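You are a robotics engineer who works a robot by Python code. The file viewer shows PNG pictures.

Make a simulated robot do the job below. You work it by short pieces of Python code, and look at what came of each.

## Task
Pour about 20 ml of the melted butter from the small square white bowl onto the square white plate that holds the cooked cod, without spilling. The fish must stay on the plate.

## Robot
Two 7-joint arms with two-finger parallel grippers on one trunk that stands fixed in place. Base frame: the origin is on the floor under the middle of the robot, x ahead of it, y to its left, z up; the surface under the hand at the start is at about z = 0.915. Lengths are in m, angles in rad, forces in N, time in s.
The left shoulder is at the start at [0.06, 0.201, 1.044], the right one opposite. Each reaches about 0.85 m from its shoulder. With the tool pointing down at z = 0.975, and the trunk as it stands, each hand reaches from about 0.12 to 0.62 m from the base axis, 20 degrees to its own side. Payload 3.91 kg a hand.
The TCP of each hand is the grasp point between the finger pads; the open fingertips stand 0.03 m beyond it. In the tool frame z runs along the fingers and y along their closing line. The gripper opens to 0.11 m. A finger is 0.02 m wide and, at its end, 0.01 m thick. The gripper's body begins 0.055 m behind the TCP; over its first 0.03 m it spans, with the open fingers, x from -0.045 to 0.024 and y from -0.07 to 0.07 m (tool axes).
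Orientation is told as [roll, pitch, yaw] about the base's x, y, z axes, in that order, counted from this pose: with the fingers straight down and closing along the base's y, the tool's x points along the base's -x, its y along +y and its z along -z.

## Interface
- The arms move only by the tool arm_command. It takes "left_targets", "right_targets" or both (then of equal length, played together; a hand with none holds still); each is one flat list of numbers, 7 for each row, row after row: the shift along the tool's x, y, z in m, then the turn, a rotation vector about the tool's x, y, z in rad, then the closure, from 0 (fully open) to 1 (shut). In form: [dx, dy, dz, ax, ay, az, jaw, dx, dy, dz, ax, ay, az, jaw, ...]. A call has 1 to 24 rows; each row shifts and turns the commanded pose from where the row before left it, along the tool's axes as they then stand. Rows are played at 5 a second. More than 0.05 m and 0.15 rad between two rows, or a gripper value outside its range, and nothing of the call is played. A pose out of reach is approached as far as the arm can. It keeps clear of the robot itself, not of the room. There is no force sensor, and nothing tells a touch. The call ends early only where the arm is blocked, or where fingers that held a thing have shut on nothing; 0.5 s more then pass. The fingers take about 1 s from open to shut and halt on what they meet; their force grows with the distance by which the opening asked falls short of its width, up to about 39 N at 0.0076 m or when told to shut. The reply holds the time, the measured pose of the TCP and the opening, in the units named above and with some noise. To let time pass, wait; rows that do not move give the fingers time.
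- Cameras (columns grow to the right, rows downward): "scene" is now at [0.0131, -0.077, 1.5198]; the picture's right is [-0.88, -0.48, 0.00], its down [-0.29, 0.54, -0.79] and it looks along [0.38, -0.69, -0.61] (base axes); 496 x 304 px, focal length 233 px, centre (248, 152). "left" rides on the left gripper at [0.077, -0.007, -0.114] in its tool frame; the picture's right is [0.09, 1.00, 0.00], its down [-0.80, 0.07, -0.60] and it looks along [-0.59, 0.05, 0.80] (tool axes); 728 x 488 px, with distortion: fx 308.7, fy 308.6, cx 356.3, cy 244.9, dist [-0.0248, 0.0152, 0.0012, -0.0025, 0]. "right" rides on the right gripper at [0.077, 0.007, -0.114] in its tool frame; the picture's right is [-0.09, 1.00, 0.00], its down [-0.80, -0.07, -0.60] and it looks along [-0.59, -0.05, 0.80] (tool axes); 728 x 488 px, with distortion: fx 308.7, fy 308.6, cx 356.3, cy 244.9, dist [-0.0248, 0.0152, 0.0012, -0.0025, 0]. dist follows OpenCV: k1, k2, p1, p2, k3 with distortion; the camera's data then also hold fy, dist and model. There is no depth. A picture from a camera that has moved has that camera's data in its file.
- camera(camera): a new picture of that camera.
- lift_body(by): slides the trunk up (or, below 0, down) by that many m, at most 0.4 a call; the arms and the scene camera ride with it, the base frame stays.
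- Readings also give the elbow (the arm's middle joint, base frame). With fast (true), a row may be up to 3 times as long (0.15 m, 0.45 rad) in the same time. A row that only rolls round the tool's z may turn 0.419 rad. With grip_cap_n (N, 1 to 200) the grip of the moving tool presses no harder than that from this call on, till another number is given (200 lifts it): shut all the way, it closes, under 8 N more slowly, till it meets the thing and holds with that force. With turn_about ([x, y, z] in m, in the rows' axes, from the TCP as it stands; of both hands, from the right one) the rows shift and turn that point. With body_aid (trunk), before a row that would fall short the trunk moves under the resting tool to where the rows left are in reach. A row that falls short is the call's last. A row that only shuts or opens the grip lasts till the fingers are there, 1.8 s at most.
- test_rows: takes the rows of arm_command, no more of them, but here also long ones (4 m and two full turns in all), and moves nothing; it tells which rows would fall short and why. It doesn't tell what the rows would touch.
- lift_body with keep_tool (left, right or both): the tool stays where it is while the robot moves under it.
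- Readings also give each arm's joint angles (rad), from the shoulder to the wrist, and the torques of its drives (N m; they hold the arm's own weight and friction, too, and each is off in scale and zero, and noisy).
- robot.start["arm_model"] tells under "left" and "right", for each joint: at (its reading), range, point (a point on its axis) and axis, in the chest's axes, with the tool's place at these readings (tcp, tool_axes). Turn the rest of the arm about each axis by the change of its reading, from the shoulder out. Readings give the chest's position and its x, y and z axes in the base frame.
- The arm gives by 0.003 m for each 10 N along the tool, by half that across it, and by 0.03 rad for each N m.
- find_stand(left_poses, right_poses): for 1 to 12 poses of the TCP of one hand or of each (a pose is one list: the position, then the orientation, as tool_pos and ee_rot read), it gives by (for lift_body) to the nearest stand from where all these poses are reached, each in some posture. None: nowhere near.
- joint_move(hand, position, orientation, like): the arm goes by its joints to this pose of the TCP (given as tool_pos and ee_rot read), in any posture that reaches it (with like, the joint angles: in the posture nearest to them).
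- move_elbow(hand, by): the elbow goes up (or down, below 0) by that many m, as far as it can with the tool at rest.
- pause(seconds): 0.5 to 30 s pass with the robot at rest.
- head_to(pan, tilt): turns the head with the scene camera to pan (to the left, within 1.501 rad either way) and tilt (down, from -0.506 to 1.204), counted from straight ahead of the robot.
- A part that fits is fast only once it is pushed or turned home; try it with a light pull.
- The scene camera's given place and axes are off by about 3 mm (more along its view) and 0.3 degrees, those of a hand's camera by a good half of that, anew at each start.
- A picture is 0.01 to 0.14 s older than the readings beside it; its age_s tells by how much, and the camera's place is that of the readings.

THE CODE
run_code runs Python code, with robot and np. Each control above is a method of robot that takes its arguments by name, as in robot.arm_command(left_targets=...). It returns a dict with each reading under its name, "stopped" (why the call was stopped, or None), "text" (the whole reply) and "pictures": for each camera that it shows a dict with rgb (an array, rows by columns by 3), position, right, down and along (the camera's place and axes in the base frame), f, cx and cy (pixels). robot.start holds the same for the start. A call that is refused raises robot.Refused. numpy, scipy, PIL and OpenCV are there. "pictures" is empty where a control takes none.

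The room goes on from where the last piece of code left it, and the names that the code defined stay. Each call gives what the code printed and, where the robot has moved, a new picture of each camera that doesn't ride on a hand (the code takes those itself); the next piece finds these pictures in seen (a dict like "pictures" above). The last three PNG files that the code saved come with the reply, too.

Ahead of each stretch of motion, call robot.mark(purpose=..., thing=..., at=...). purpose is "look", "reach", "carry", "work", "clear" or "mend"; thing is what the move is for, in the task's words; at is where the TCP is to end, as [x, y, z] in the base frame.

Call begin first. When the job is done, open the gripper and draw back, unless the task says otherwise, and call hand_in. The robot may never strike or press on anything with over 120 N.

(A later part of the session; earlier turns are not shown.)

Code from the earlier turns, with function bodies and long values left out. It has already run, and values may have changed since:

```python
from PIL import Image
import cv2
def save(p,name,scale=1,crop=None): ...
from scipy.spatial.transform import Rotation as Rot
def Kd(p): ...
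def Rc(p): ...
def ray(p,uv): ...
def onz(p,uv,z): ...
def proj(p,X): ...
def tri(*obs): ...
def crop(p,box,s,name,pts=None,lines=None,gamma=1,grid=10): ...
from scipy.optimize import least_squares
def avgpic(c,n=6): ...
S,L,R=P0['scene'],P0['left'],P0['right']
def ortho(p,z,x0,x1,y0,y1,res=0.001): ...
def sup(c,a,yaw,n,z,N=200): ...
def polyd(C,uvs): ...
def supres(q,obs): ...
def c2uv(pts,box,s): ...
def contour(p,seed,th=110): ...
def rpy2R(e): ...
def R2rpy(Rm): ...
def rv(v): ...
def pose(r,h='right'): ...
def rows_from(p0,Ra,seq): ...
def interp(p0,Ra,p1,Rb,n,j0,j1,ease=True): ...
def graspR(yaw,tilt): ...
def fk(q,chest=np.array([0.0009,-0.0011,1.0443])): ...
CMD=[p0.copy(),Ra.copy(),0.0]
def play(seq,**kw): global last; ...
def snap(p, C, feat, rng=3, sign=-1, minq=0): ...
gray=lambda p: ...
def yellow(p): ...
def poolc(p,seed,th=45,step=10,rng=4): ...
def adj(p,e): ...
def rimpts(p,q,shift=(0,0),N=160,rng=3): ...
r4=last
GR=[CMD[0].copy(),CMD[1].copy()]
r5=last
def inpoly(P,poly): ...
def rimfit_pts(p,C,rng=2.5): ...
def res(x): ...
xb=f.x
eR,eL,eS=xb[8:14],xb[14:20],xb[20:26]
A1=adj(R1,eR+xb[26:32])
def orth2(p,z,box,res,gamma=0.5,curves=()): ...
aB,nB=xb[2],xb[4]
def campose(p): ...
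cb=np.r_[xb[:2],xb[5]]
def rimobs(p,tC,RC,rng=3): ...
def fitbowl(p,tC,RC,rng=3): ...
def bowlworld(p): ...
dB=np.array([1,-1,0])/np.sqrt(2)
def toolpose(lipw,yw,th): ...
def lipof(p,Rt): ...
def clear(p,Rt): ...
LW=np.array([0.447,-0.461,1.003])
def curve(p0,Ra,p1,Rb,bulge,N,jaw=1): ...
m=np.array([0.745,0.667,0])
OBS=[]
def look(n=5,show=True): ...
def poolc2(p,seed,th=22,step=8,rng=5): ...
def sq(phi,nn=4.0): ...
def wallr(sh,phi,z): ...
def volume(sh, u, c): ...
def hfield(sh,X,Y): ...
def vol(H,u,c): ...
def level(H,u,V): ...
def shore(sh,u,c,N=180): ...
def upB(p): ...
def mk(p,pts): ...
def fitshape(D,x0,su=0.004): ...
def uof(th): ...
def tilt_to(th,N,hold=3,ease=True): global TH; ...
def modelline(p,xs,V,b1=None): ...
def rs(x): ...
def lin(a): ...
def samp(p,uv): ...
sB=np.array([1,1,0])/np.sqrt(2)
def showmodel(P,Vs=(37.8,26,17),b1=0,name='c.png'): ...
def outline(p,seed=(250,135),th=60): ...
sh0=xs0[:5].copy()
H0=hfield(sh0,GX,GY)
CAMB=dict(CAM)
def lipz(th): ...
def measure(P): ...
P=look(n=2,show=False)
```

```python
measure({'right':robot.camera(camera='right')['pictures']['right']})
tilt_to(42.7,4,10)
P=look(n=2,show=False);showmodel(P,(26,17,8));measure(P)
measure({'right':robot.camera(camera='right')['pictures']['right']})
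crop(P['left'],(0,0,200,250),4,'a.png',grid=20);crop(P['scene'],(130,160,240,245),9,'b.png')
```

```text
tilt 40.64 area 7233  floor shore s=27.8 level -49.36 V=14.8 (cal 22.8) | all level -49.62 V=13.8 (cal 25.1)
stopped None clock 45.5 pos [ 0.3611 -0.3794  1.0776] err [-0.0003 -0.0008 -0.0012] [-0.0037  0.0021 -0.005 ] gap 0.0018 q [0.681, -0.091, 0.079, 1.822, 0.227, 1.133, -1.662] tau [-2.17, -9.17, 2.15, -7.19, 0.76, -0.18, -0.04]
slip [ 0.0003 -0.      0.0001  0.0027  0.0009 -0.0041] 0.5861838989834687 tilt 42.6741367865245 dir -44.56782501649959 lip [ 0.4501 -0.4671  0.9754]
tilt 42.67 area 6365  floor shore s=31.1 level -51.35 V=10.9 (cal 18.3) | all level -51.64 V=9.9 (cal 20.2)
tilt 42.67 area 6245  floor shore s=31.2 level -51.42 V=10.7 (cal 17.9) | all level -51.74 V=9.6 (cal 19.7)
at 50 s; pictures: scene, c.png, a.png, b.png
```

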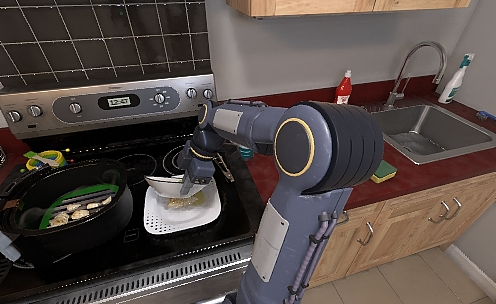

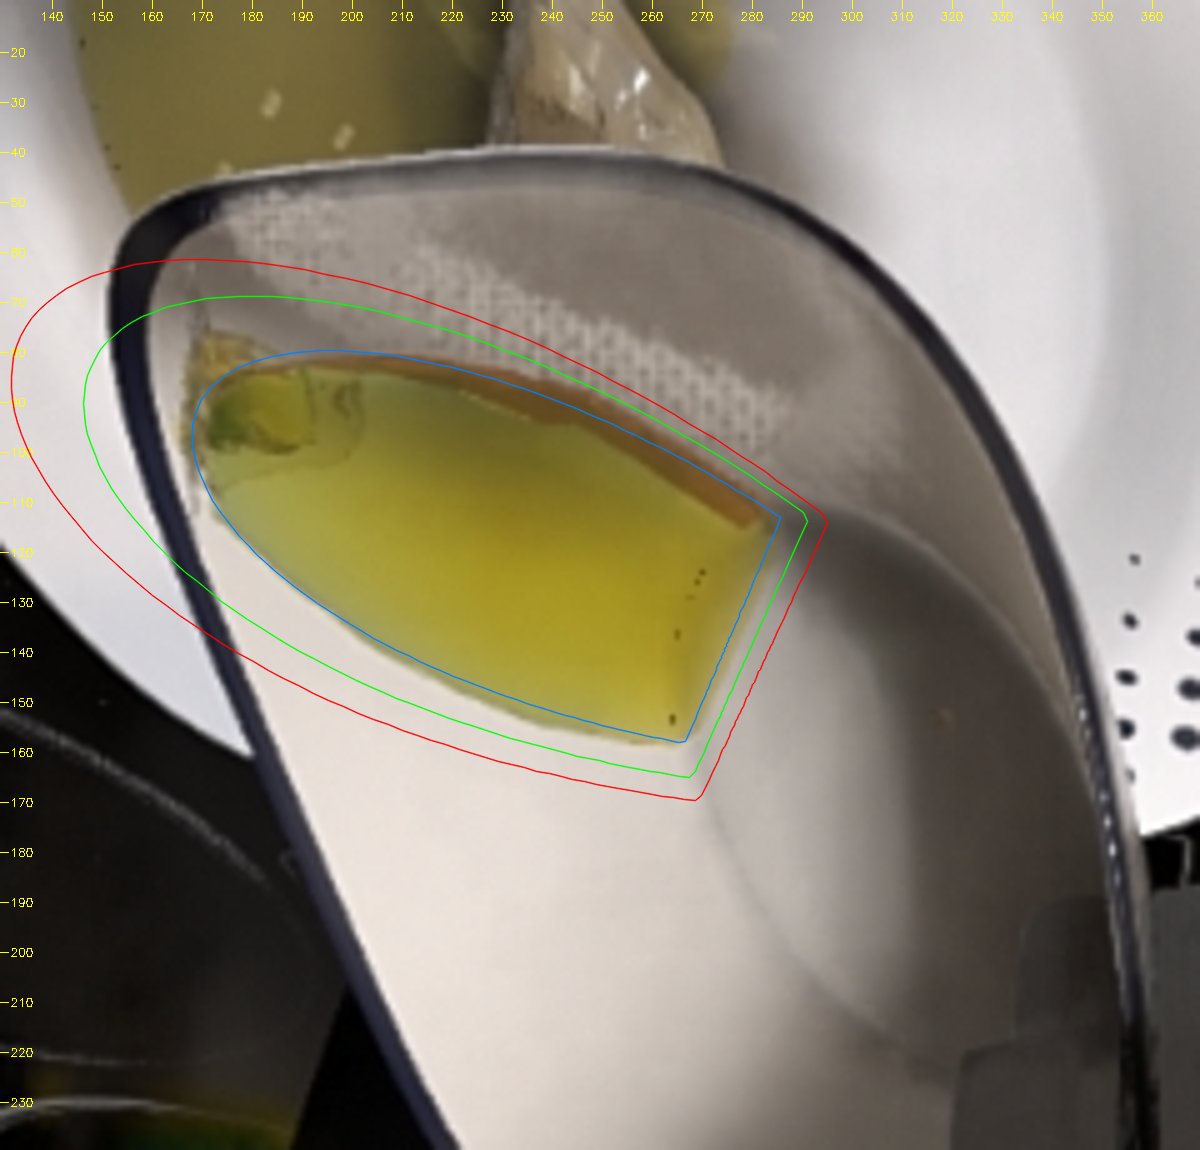

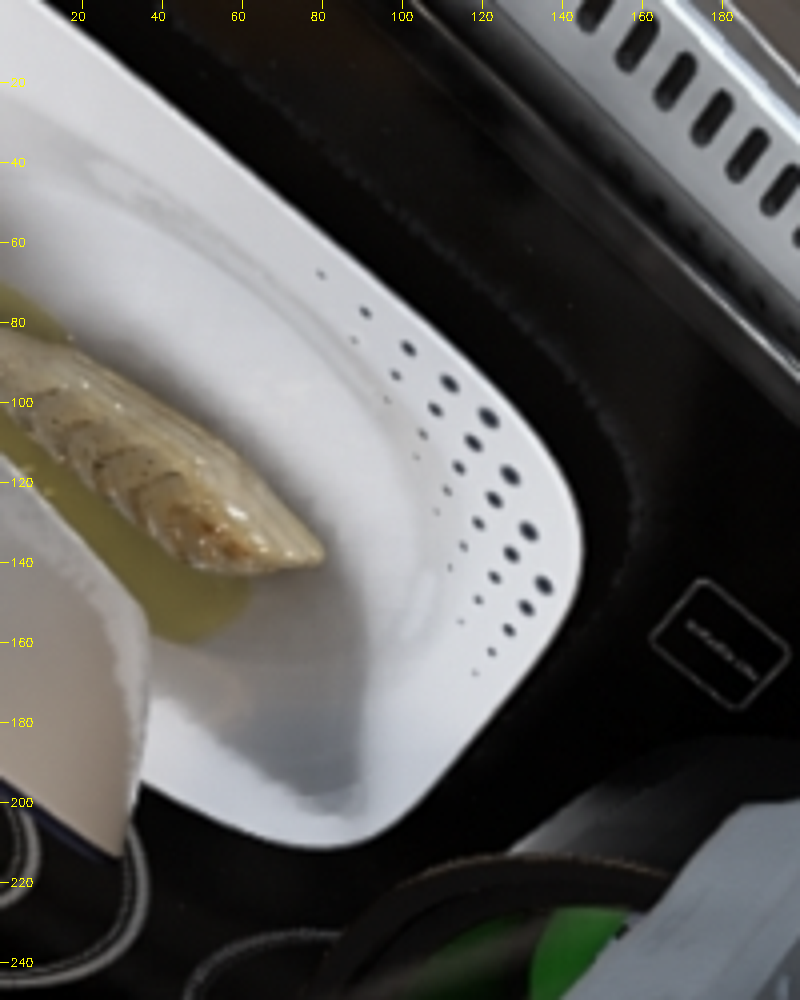

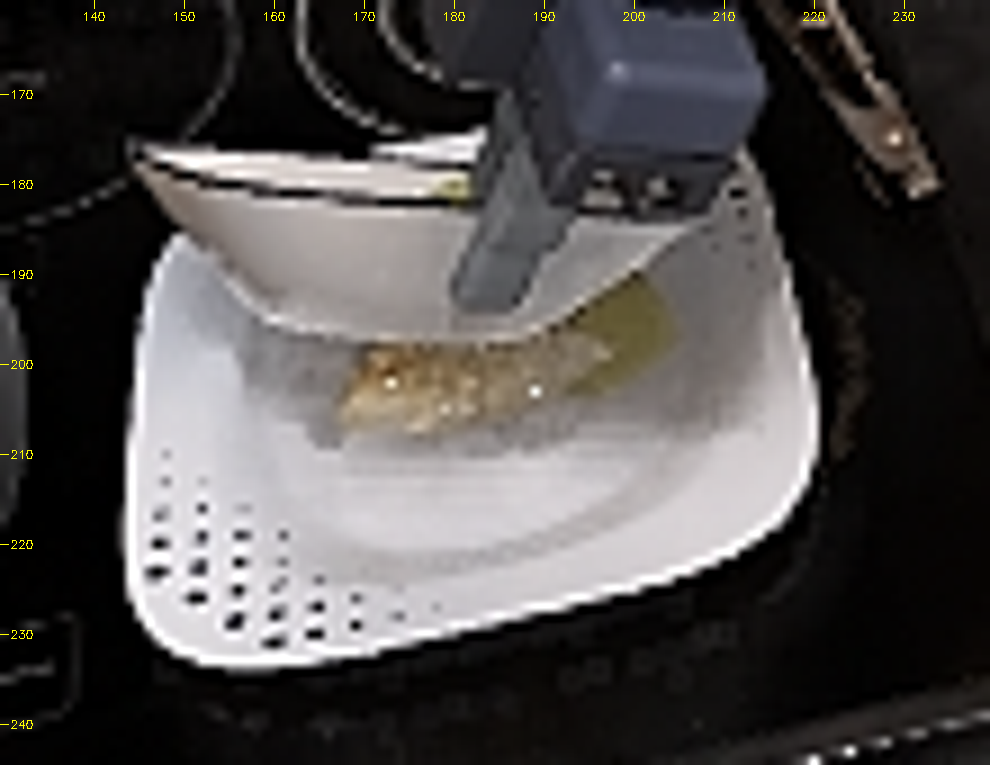

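```python
def lipz(th): return LW+np.array([0.005,-0.005,0])*np.clip((th-11)/31.7,0,1)+[0,0,np.interp(th,[0,11,25,42.7],[0.011,0,-.013,-.025])]
tilt_to(11,11,7)
P=look(n=3,show=False);showmodel(P,(37.8,17.8,12));measure(P)
save(P['right'],'b.png',1.5)
```

```text
stopped None clock 53.9 pos [ 0.344  -0.3395  1.0306] err [-0.0007 -0.0002  0.0007] [-0.0027  0.005   0.0053] gap 0.0018 q [0.801, -0.316, 0.431, 2.299, -0.223, 0.468, -1.342] tau [-1.55, -5.2, 1.32, -7.25, 0.04, -1.0, -0.04]
slip [ 0.0005  0.     -0.0003  0.0014 -0.0037 -0.0012] 1.0740483094064324 tilt 10.730290806301431 dir -43.05447585449222 lip [ 0.4466 -0.4612  1.0008]
tilt 10.73 area 4686  floor shore s=4.7 level -41.32 V=8.1 (cal 14.3) | all level -41.25 V=8.3 (cal 17.6)
at 54 s; pictures: scene, c.png, b.png
```

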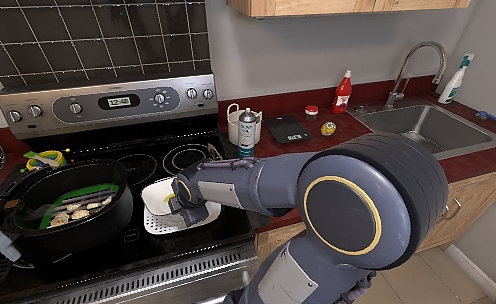

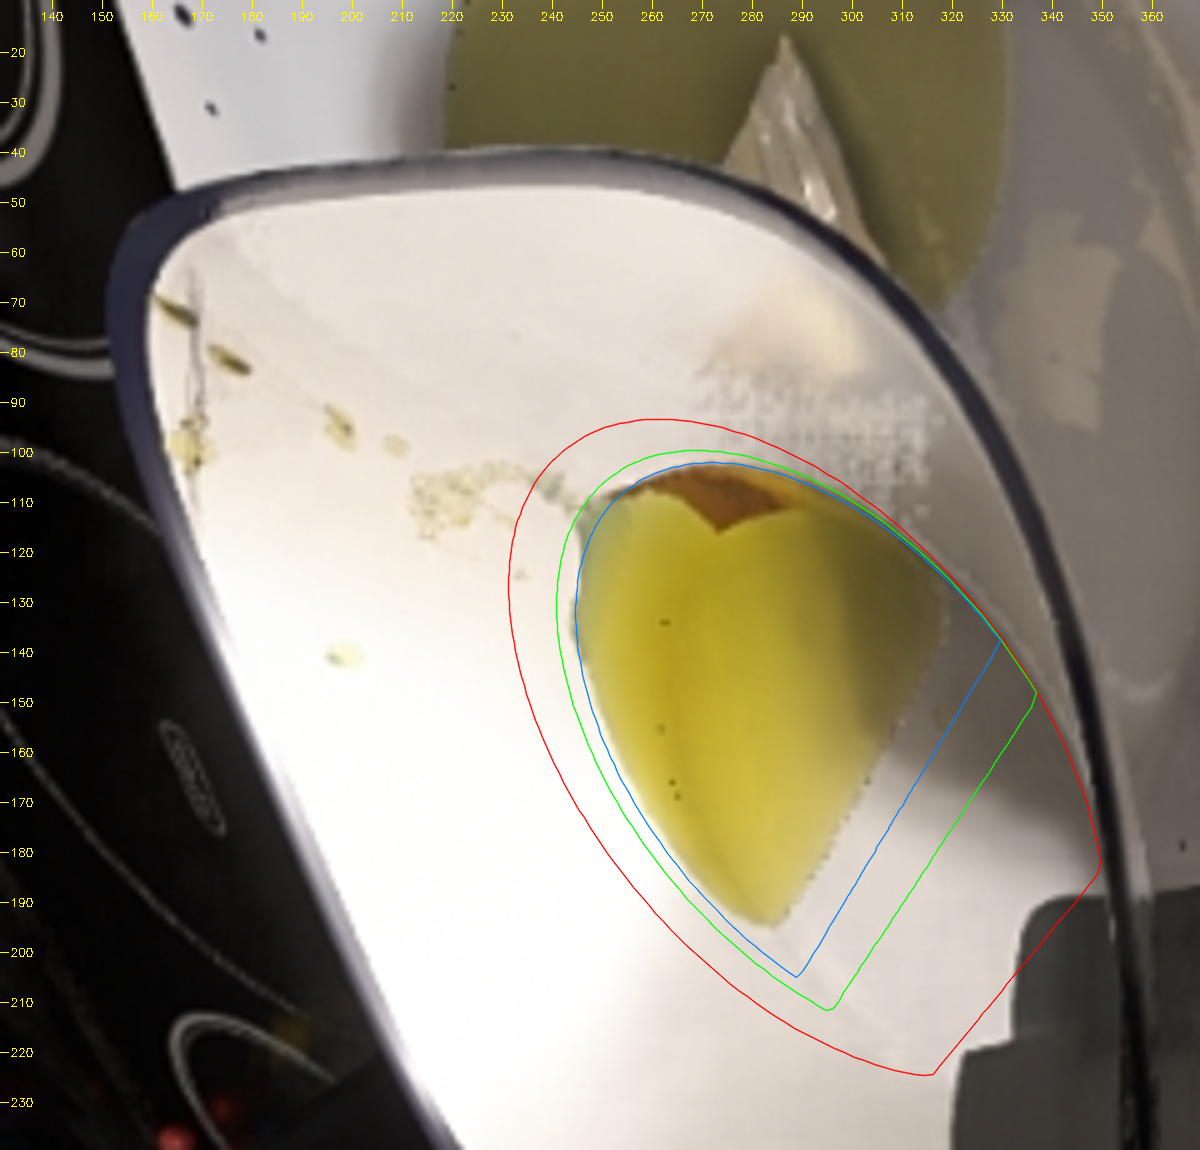

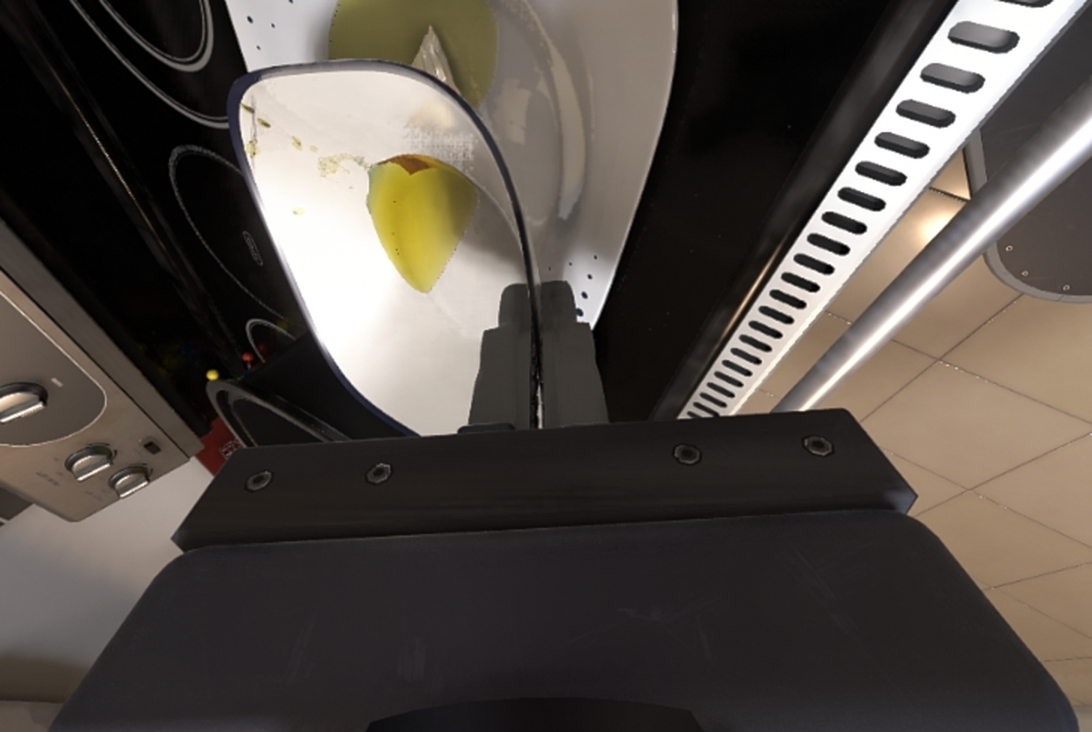

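```python
robot.pause(seconds=2)
P=look(n=3,show=False);showmodel(P,(37.8,17.8,12));measure(P)
```

```text
slip [ 0.0006  0.0001 -0.0004  0.0018 -0.0042 -0.0013] 1.0719337464517569 tilt 10.730290806301431 dir -43.05447585449222 lip [ 0.4466 -0.4612  1.0008]
tilt 10.73 area 4678  floor shore s=4.7 level -41.33 V=8.0 (cal 14.3) | all level -41.23 V=8.3 (cal 17.7)
at 56 s; pictures: scene, c.png
```

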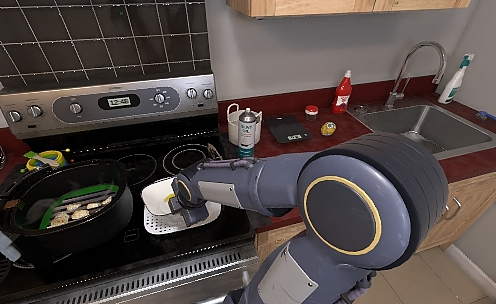

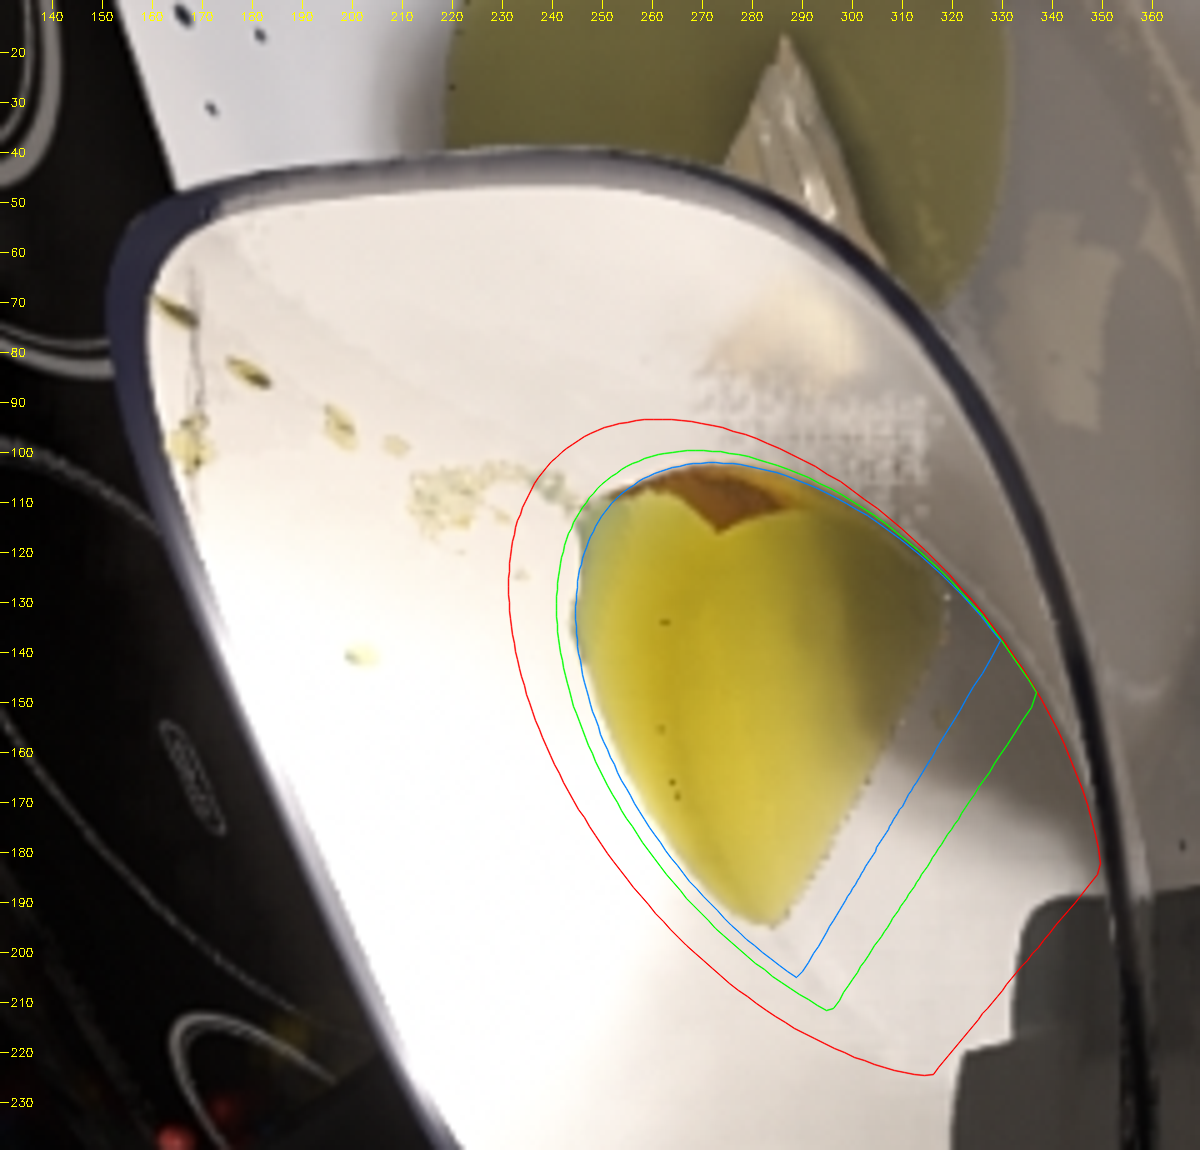

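```python
pa_,Ra_=CMD[0].copy(),CMD[1].copy();pe,Re=GR[0].copy(),GR[1].copy()
w=Rot.from_matrix(Ra_.T@Re).as_rotvec();seq=[];N=24
sm=lambda t:0.5-0.5*np.cos(np.pi*np.clip(t,0,1))
for i in range(1,N+1):
    s=sm(i/19);p=pa_+(pe-pa_)*s-0.022*m*4*s*(1-s)
    p[2]=pa_[2]+(1.012-pa_[2])*s+(pe[2]-1.012)*sm((i-14)/10)
    seq.append((p,Ra_@rv(w*sm(i/18)),1))
    print(p,np.round(clear(*seq[-1][:2]),3))
t=robot.test_rows(right_targets=rows_from(CMD[0],CMD[1],seq))['text'];print(t)
assert 'every row' in t and min(min(clear(*s[:2])[:2]) for s in seq)>0.025
robot.mark(purpose='carry',thing='small square white bowl of melted butter',at=[float(v) for v in pe])
play(seq)
P=look(n=3,show=False);save(P['right'],'a.png',1.5);crop(P['left'],(0,0,220,320),4,'b.png',grid=20,gamma=0.7);crop(P['scene'],(130,120,250,245),8,'c.png')
print(pose(r4)[0],r4['right_joint torques'],r5['right_joint torques'])
```

```text
[ 0.346  -0.341   1.0297] [0.031 0.104 0.97  1.038]
[ 0.35   -0.3459  1.0294] [0.032 0.101 0.97  1.037]
[ 0.3566 -0.3539  1.0288] [0.035 0.098 0.97  1.037]
[ 0.3658 -0.3646  1.028 ] [0.038 0.095 0.97  1.035]
[ 0.3777 -0.3774  1.027 ] [0.042 0.091 0.97  1.034]
[ 0.3919 -0.3919  1.0258] [0.049 0.086 0.97  1.032]
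[ 0.4085 -0.4075  1.0245] [0.056 0.084 0.97  1.03 ]
[ 0.4271 -0.4236  1.0231] [0.061 0.082 0.97  1.028]
[ 0.4474 -0.4396  1.0217] [0.066 0.081 0.97  1.026]
[ 0.4688 -0.455   1.0202] [0.071 0.078 0.971 1.024]
[ 0.4908 -0.4694  1.0187] [0.075 0.073 0.971 1.021]
[ 0.5127 -0.4825  1.0173] [0.081 0.064 0.971 1.019]
[ 0.5338 -0.4941  1.016 ] [0.089 0.056 0.971 1.017]
[ 0.5533 -0.5039  1.0149] [0.096 0.046 0.971 1.015]
[ 0.5705 -0.5119  1.0126] [0.102 0.039 0.97  1.012]
[ 0.5847 -0.5181  1.0082] [0.107 0.036 0.966 1.007]
[ 0.5953 -0.5226  1.002 ] [0.112 0.034 0.96  1.001]
[ 0.6018 -0.5252  0.9945] [0.115 0.032 0.953 0.993]
[ 0.6041 -0.5261  0.9865] [0.116 0.032 0.945 0.985]
[ 0.6041 -0.5261  0.9786] [0.116 0.032 0.937 0.977]
[ 0.6041 -0.5261  0.9715] [0.116 0.032 0.93  0.97 ]
[ 0.6041 -0.5261  0.9658] [0.116 0.032 0.924 0.965]
[ 0.6041 -0.5261  0.9622] [0.116 0.032 0.92  0.961]
[ 0.6041 -0.5261  0.9609] [0.116 0.032 0.919 0.96 ]
every row is in reach
stopped None clock 61.2 pos [ 0.6026 -0.5263  0.9601] err [-0.0015 -0.0002 -0.0008] [-0.0001  0.0026  0.0022] gap 0.0018 q [0.709, 0.702, 0.534, 1.316, -1.422, 0.815, -0.358] tau [-5.34, -19.36, 4.64, -6.16, -0.7, -0.43, -0.09]
slip [ 0.0001  0.      0.      0.0002  0.0001 -0.0015] 0.1886015419035228 tilt 0.9049552827728256 dir -164.73261001173134 lip [ 0.6517 -0.6804  0.9604]
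[ 0.6034 -0.5285  0.9602] [-5.39, -18.78, 4.63, -6.7, -0.64, -0.29, -0.06] [-5.45, -19.01, 4.34, -6.57, -0.84, -0.6, 0.06]
at 62 s; pictures: scene, a.png, b.png, c.png
```

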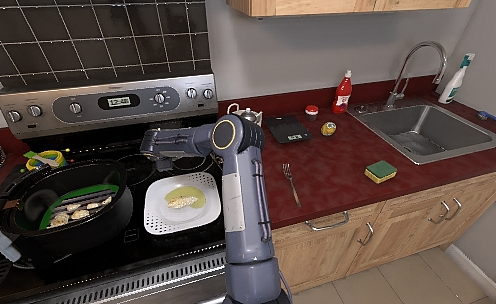

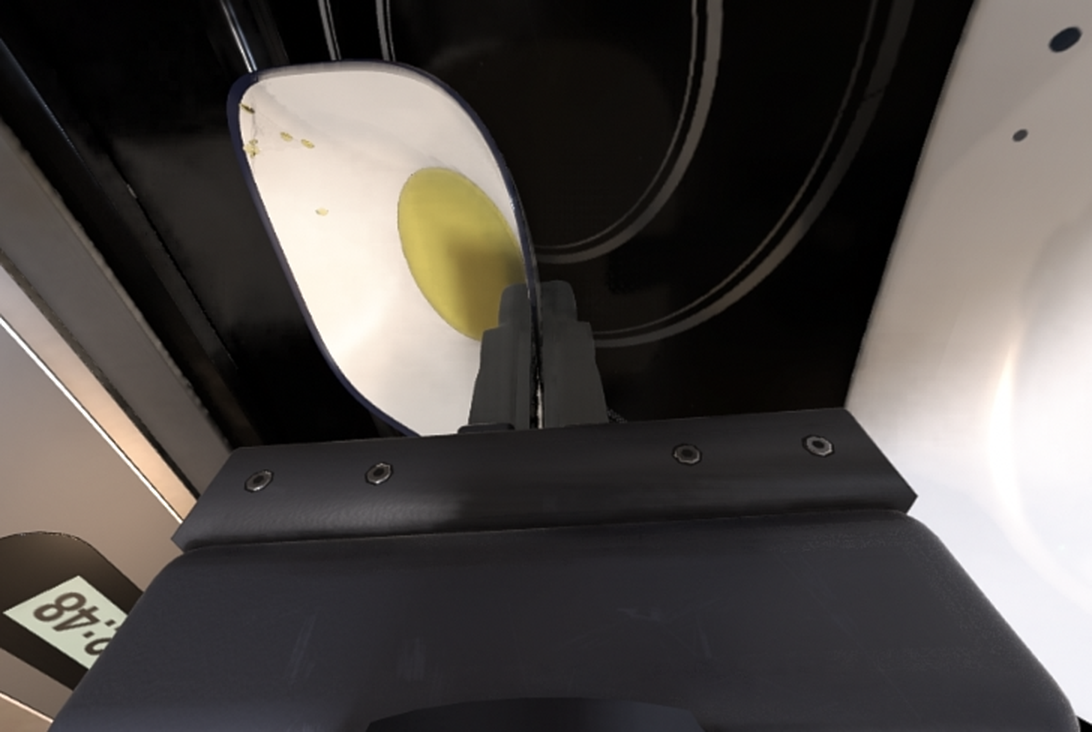

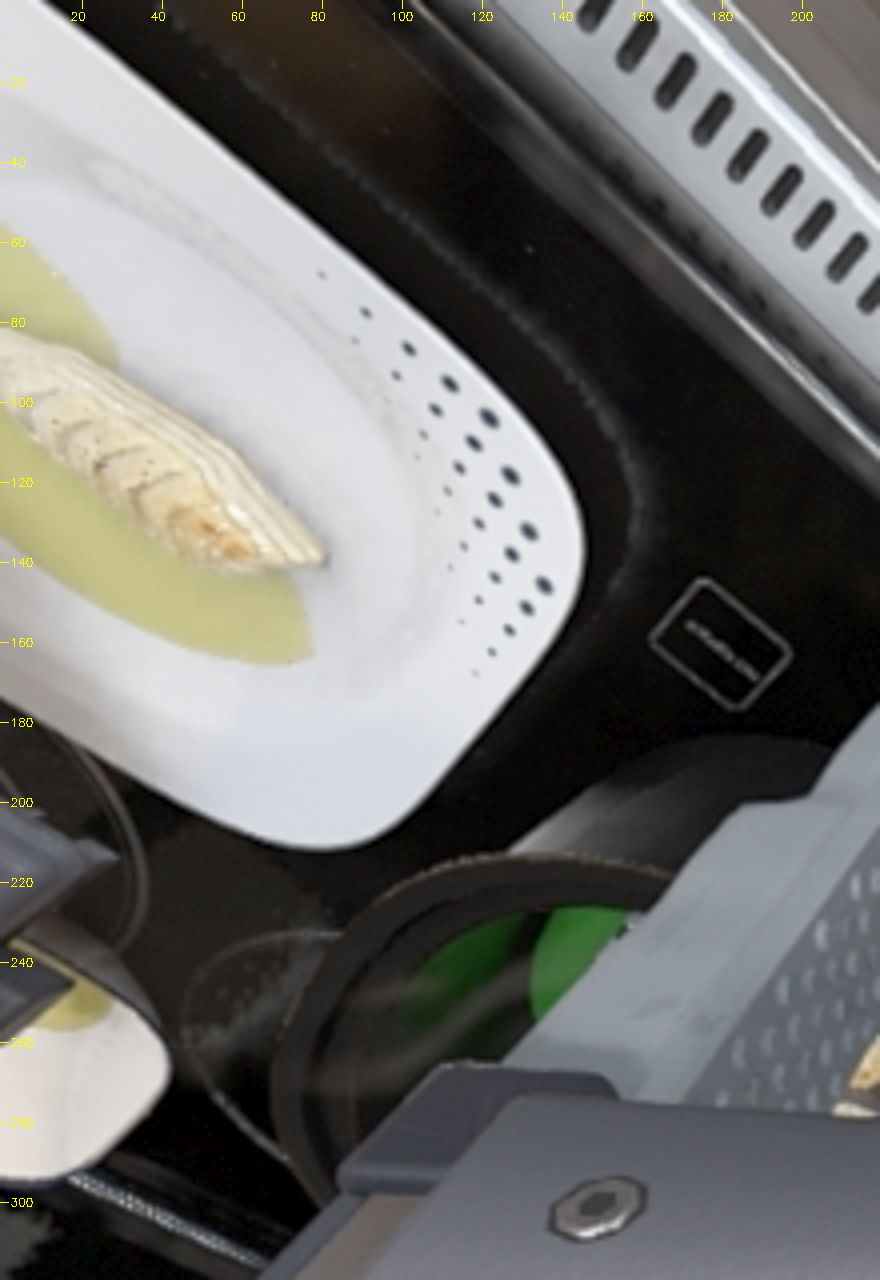

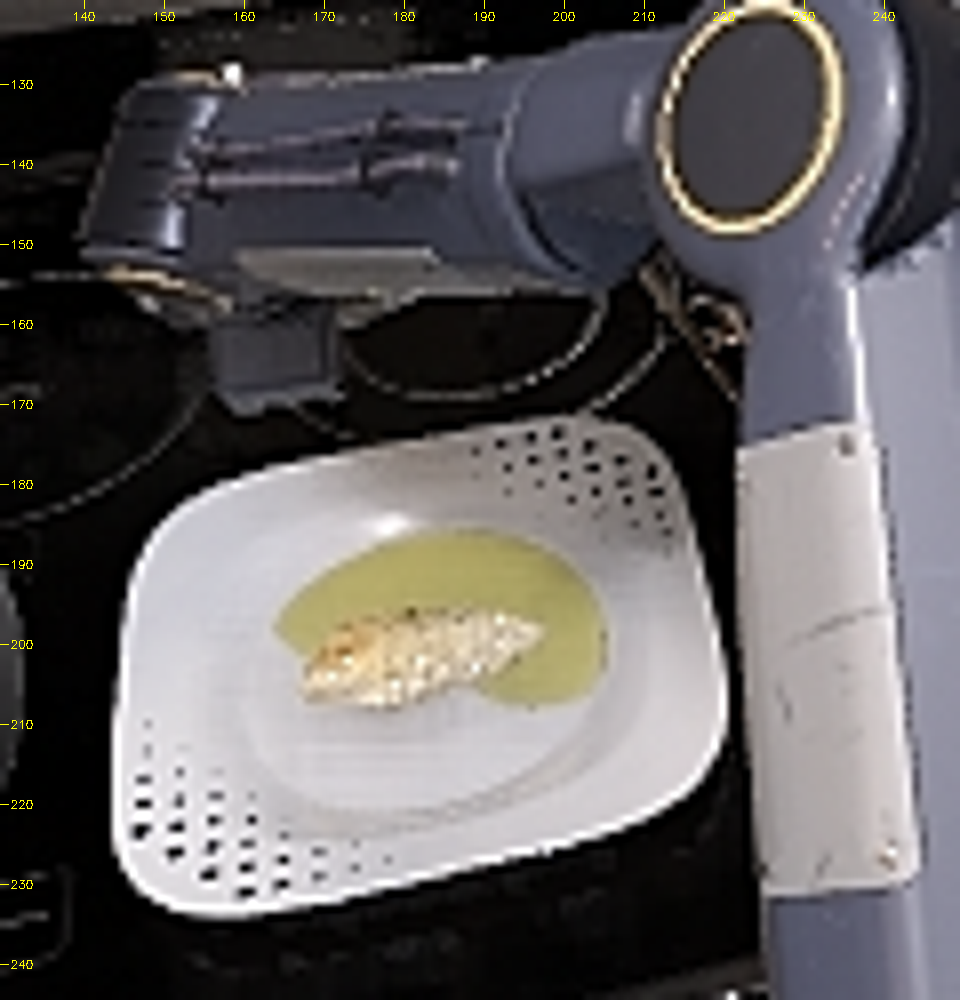

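```python
Sx,Lx,Rx=adj(P['scene'],eS),adj(P['left'],eL),P['right']
a=ortho(Sx,0.923,0.34,0.54,-0.52,-0.32,0.0005).astype(float)
k=((a[...,1]-a[...,2])/a[...,1]>0.17)&(a[...,0]-a[...,1]<9)
k=cv2.morphologyEx(k.astype(np.uint8),cv2.MORPH_OPEN,np.ones((9,9),np.uint8))
print('plate pool seen cm2',k.sum()*0.0025)
b=a.copy();b[k>0]*=[1,.7,.7];Image.fromarray(np.hstack([a,b,ortho(Lx,0.923,0.34,0.54,-0.52,-0.32,0.0005)]).astype(np.uint8)).save('a.png')
c,_=outline(Rx,(290,160));c=c[c[:,0]<318]
X=np.array([onz(CAMB,q,-0.0385) for q in c]);print('bowl pool r',np.median(np.hypot(X[:,0],X[:,1])))
for nm,uv in [('plate pool',[(50,153),(25,140),(8,72)]),('plate',[(50,70),(60,172)]),('bowl pool',[(18,251),(20,249),(15,252)]),('bowl',[(20,270)])]:
    uv=np.array(uv,float);l=lin(samp(Lx,uv));v=ray(Lx,uv[0])[1];ct=np.sqrt(1-(1-v[2]**2)/1.45**2)
    print(nm,np.log(l[:,0]/l[:,2]).round(2),round(-v[2],2),round(ct,2))
```

```text
code34:4: RuntimeWarning: invalid value encountered in divide
  k=((a[...,1]-a[...,2])/a[...,1]>0.17)&(a[...,0]-a[...,1]<9)
plate pool seen cm2 9.365
bowl pool r 0.03811798881740478
plate pool [1.11 1.15 0.94] 0.69 0.86
plate [-0.07 -0.06] 0.76 0.89
bowl pool [1.63 1.7  1.45] 0.54 0.81
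bowl [0.14] 0.51 0.81
at 62 s; pictures: a.png
```

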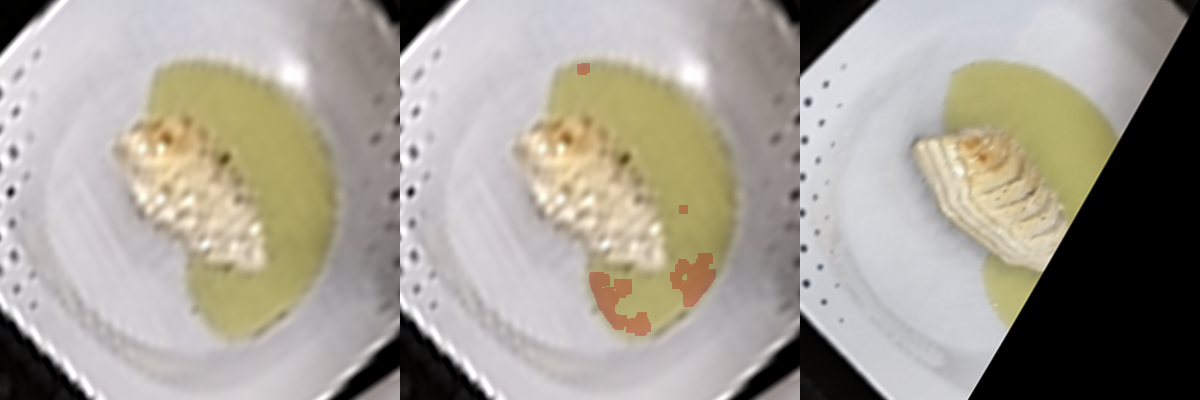

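```python
pa_,Ra_=CMD[0].copy(),CMD[1].copy()
seq=[(pa_,Ra_,0.82)];N=12
for i in range(1,N+1):
    s=sm(i/N);p=pa_-0.16*s*Ra_[:,2]+np.array([0,0,0.07])*sm((i-4)/8)-0.03*m*sm((i-4)/8)
    seq.append((p,Ra_,float(np.interp(i,[4,10],[0.82,0]))))
t=robot.test_rows(right_targets=rows_from(CMD[0],CMD[1],seq))['text'];print(t);assert 'every row' in t
robot.mark(purpose='clear',thing='small square white bowl of melted butter',at=[float(v) for v in seq[-1][0]])
play(seq)
PF={c:avgpic(c,3) for c in ['scene','left','right']}
a=PF['right']['rgb'];Image.fromarray((255*(a/255.)**0.7).astype(np.uint8)).resize((1456,976),Image.BICUBIC).save('a.png')
Image.fromarray((255*(np.hstack([L['rgb'][:330,:260],PF['left']['rgb'][:330,:260]])/255.)**0.7).astype(np.uint8)).resize((1560,990),Image.BICUBIC).save('b.png')
save(PF['scene'],'c.png',2.5)
```

```text
every row is in reach
stopped None clock 65.2 pos [ 0.514  -0.4717  1.1548] err [-0.0009 -0.0009 -0.0005] [0.0019 0.0004 0.0032] gap 0.1097 q [0.74, 0.225, 0.686, 1.443, -1.037, 1.063, -0.607] tau [-3.59, -12.39, 3.32, -6.93, -0.41, -0.36, -0.07]
at 65 s; pictures: scene, a.png, b.png, c.png
```

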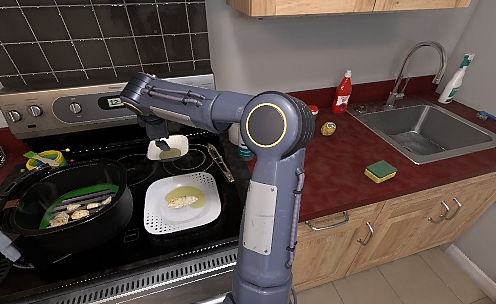

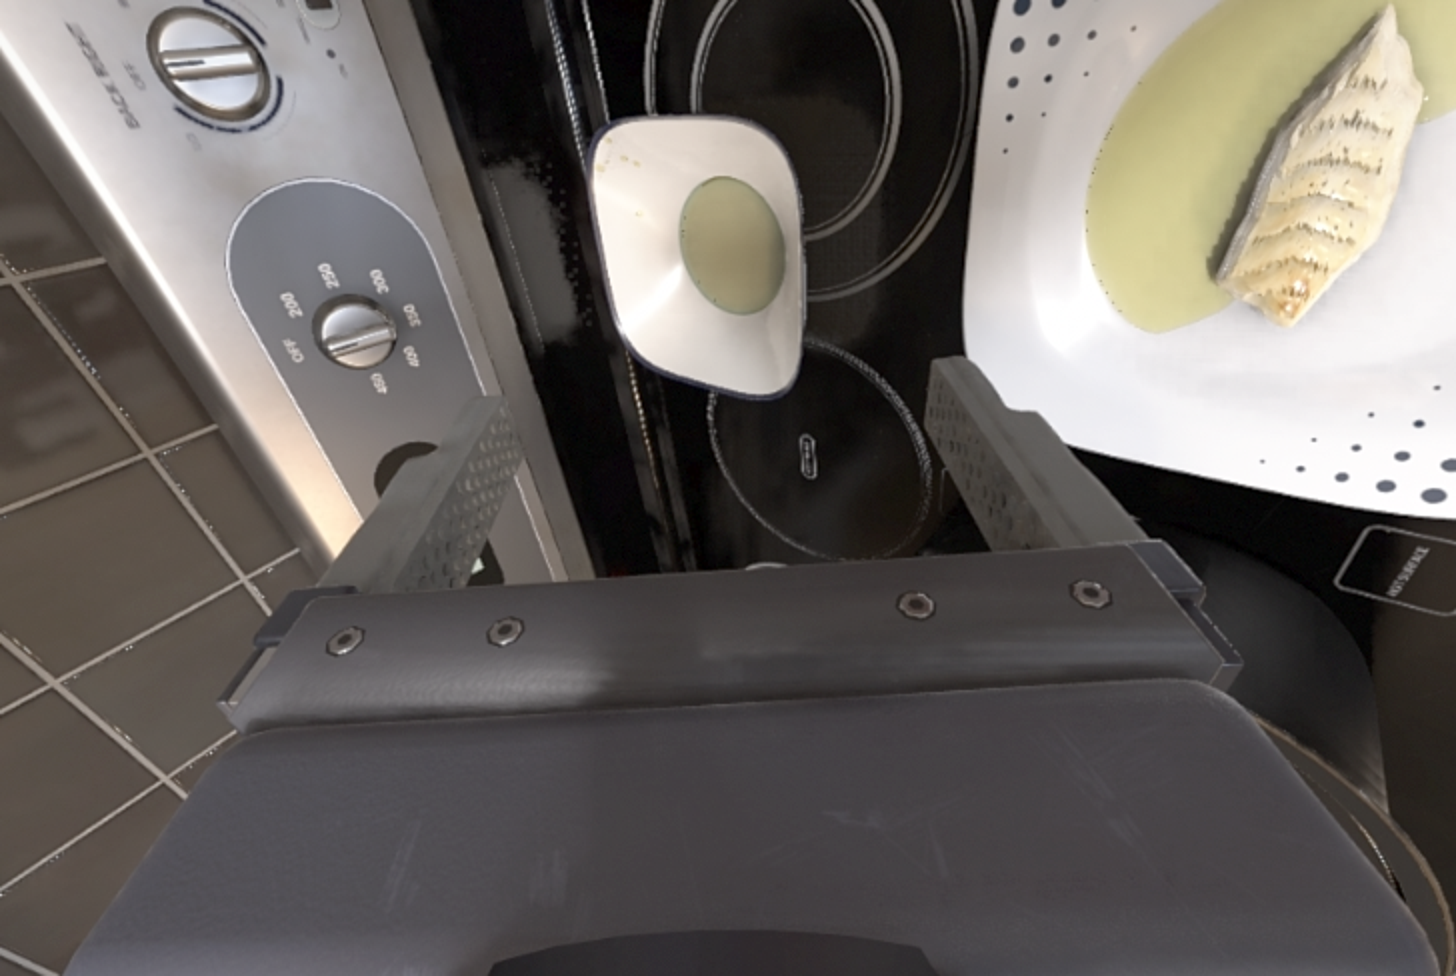

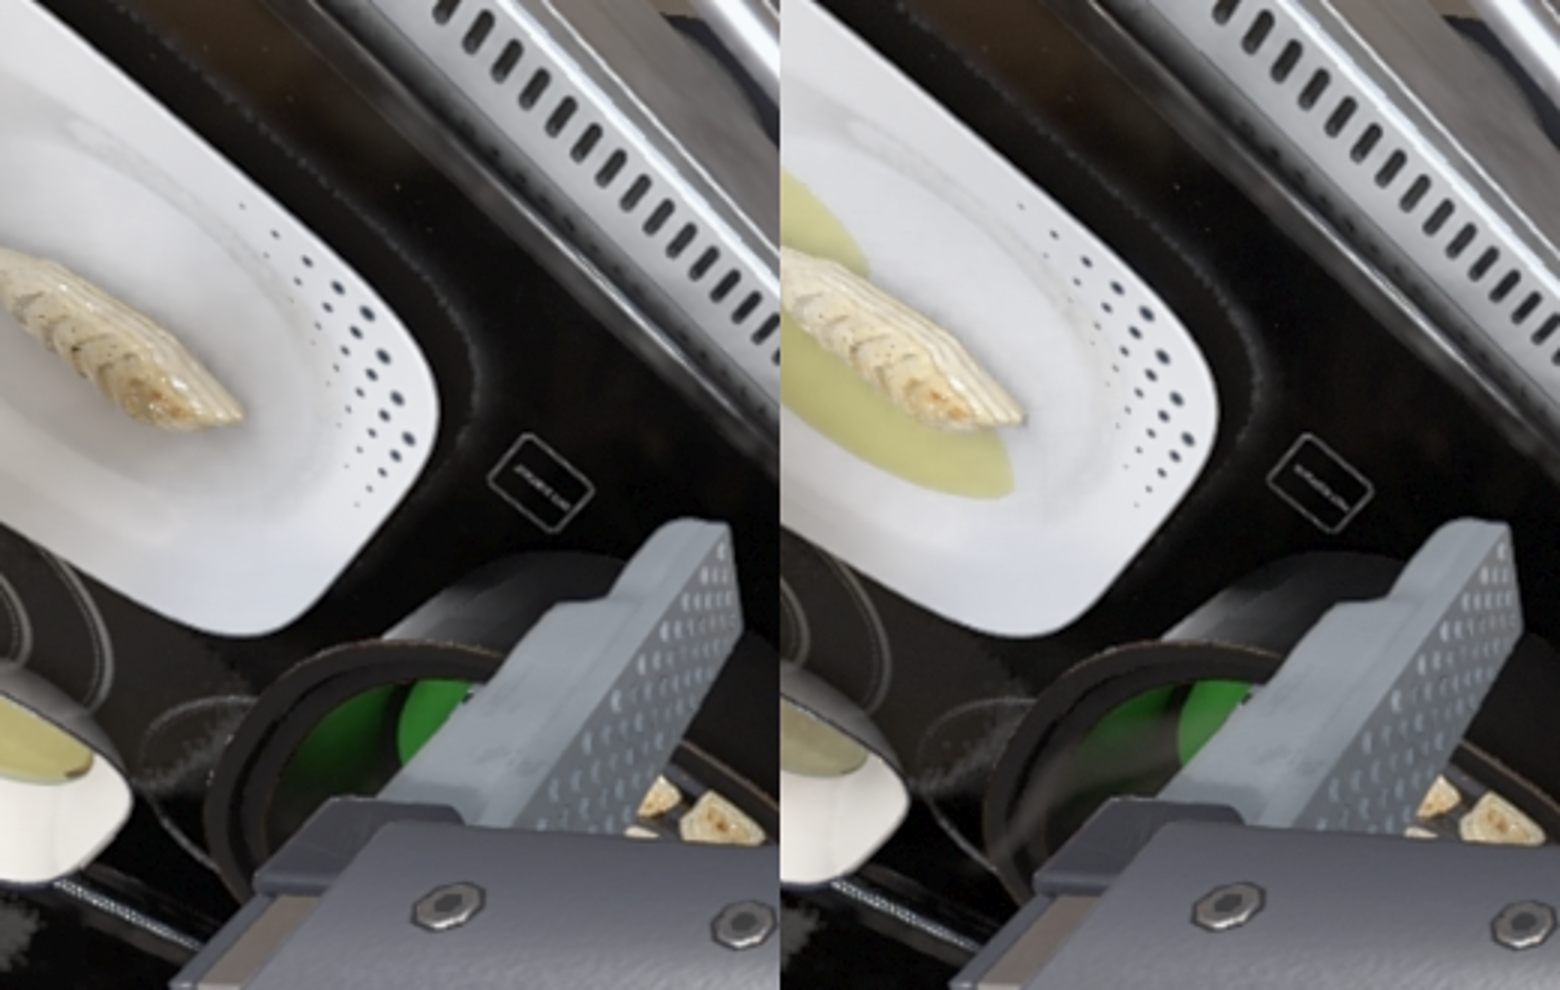

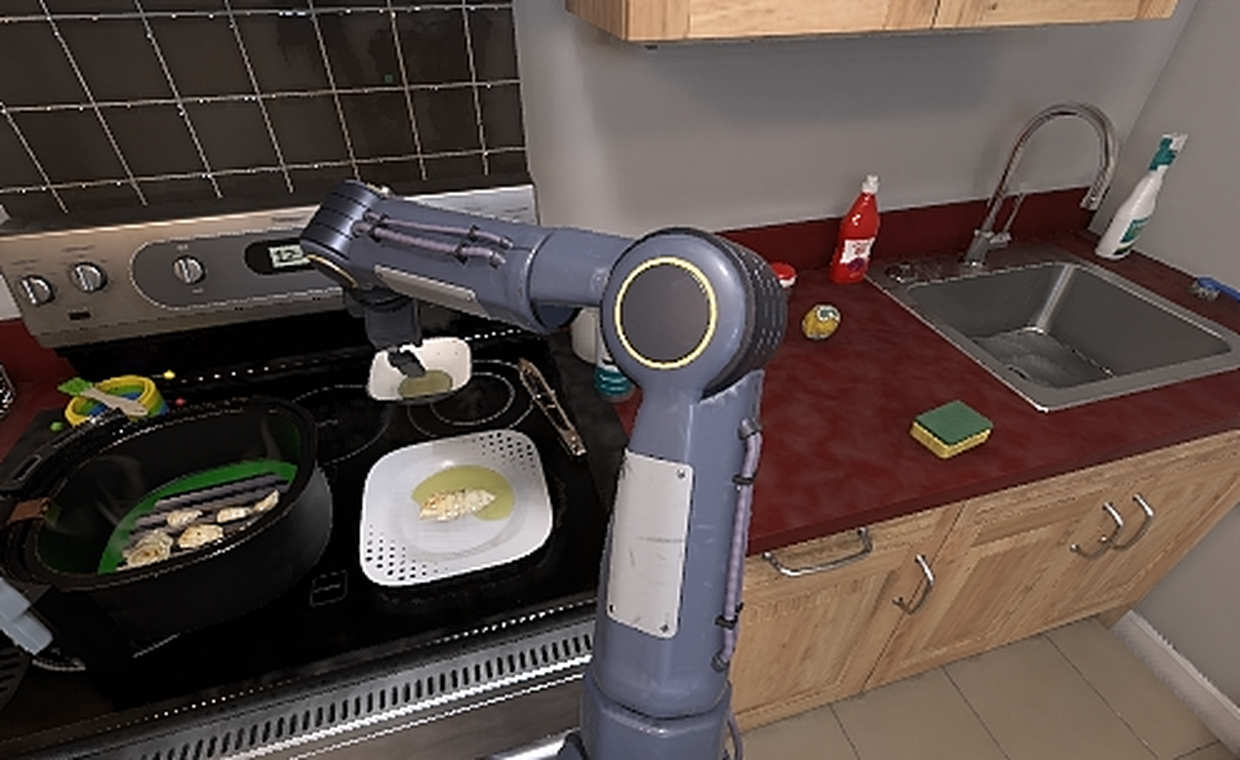

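```python
RF=adj(avgpic('right',6),eR)
def levelfit(p,seed):
    c0=contour(p,seed,110)
    q=np.array([cb[0],cb[1],aB,xb[3],nB,cb[2]])
    for rng in (3,1.3):
        b,g=rimpts(p,sup(q[:2],*q[2:],161),rng=rng);b=b[g>22]
        f=least_squares(lambda x:supres([x[0],x[1],aB,x[2],nB,x[3]],[(p,b)]),q[[0,1,3,5]],x_scale=[.001,.001,.01,.001],loss='cauchy',f_scale=.4);q[[0,1,3,5]]=f.x
    x=np.array([.045,q[5]-.037])
    for rng in (4,1.5):
        b,g=snap(p,proj(p,sup(q[:2],x[0],0,2,x[1],81))[:-1],p['rgb'][...,0]*.5+p['rgb'][...,2]*.5,rng,+1)
        x=least_squares(lambda x:supres([q[0],q[1],x[0],0,2,x[1]],[(p,b)]),x,x_scale=.001,loss='cauchy',f_scale=.4).x
    uv=proj(p,[[q[0],q[1],x[1]]]);l=lin(samp(p,uv))
    print('rim',q,'pool r',x[0],'below rim',q[5]-x[1],'ln R/B',np.log(l[0,0]/l[0,2]),'cos',-ray(p,uv[0])[1][2]);return x[0],q[5]-x[1]
ra,da=levelfit(A1,(250,80));rb,db=levelfit(RF,(320,100))
print('poured by level',np.pi*(ra*ra+ra*rb+rb*rb)/3*(db-da)*1e6,'by radius',np.pi*(ra**3-rb**3)/3/1.07*1e6)
```

```text
rim [ 0.6581 -0.5865  0.0781 -0.8444  3.9996  0.9593] pool r 0.04701930087137575 below rim 0.034779980628655394 ln R/B 1.3826823232788692 cos 0.7739756271444267
rim [ 0.6559 -0.5858  0.0781 -0.8411  3.9996  0.9586] pool r 0.043501168016387745 below rim 0.03799502857731596 ln R/B 1.0320894890499719 cos 0.7541815483710856
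poured by level 20.70091503322035 by radius 21.170472276331196
at 65 s; pictures: none, as the robot has not moved
```

Request:
hand_in()

```text
Handed in.
```

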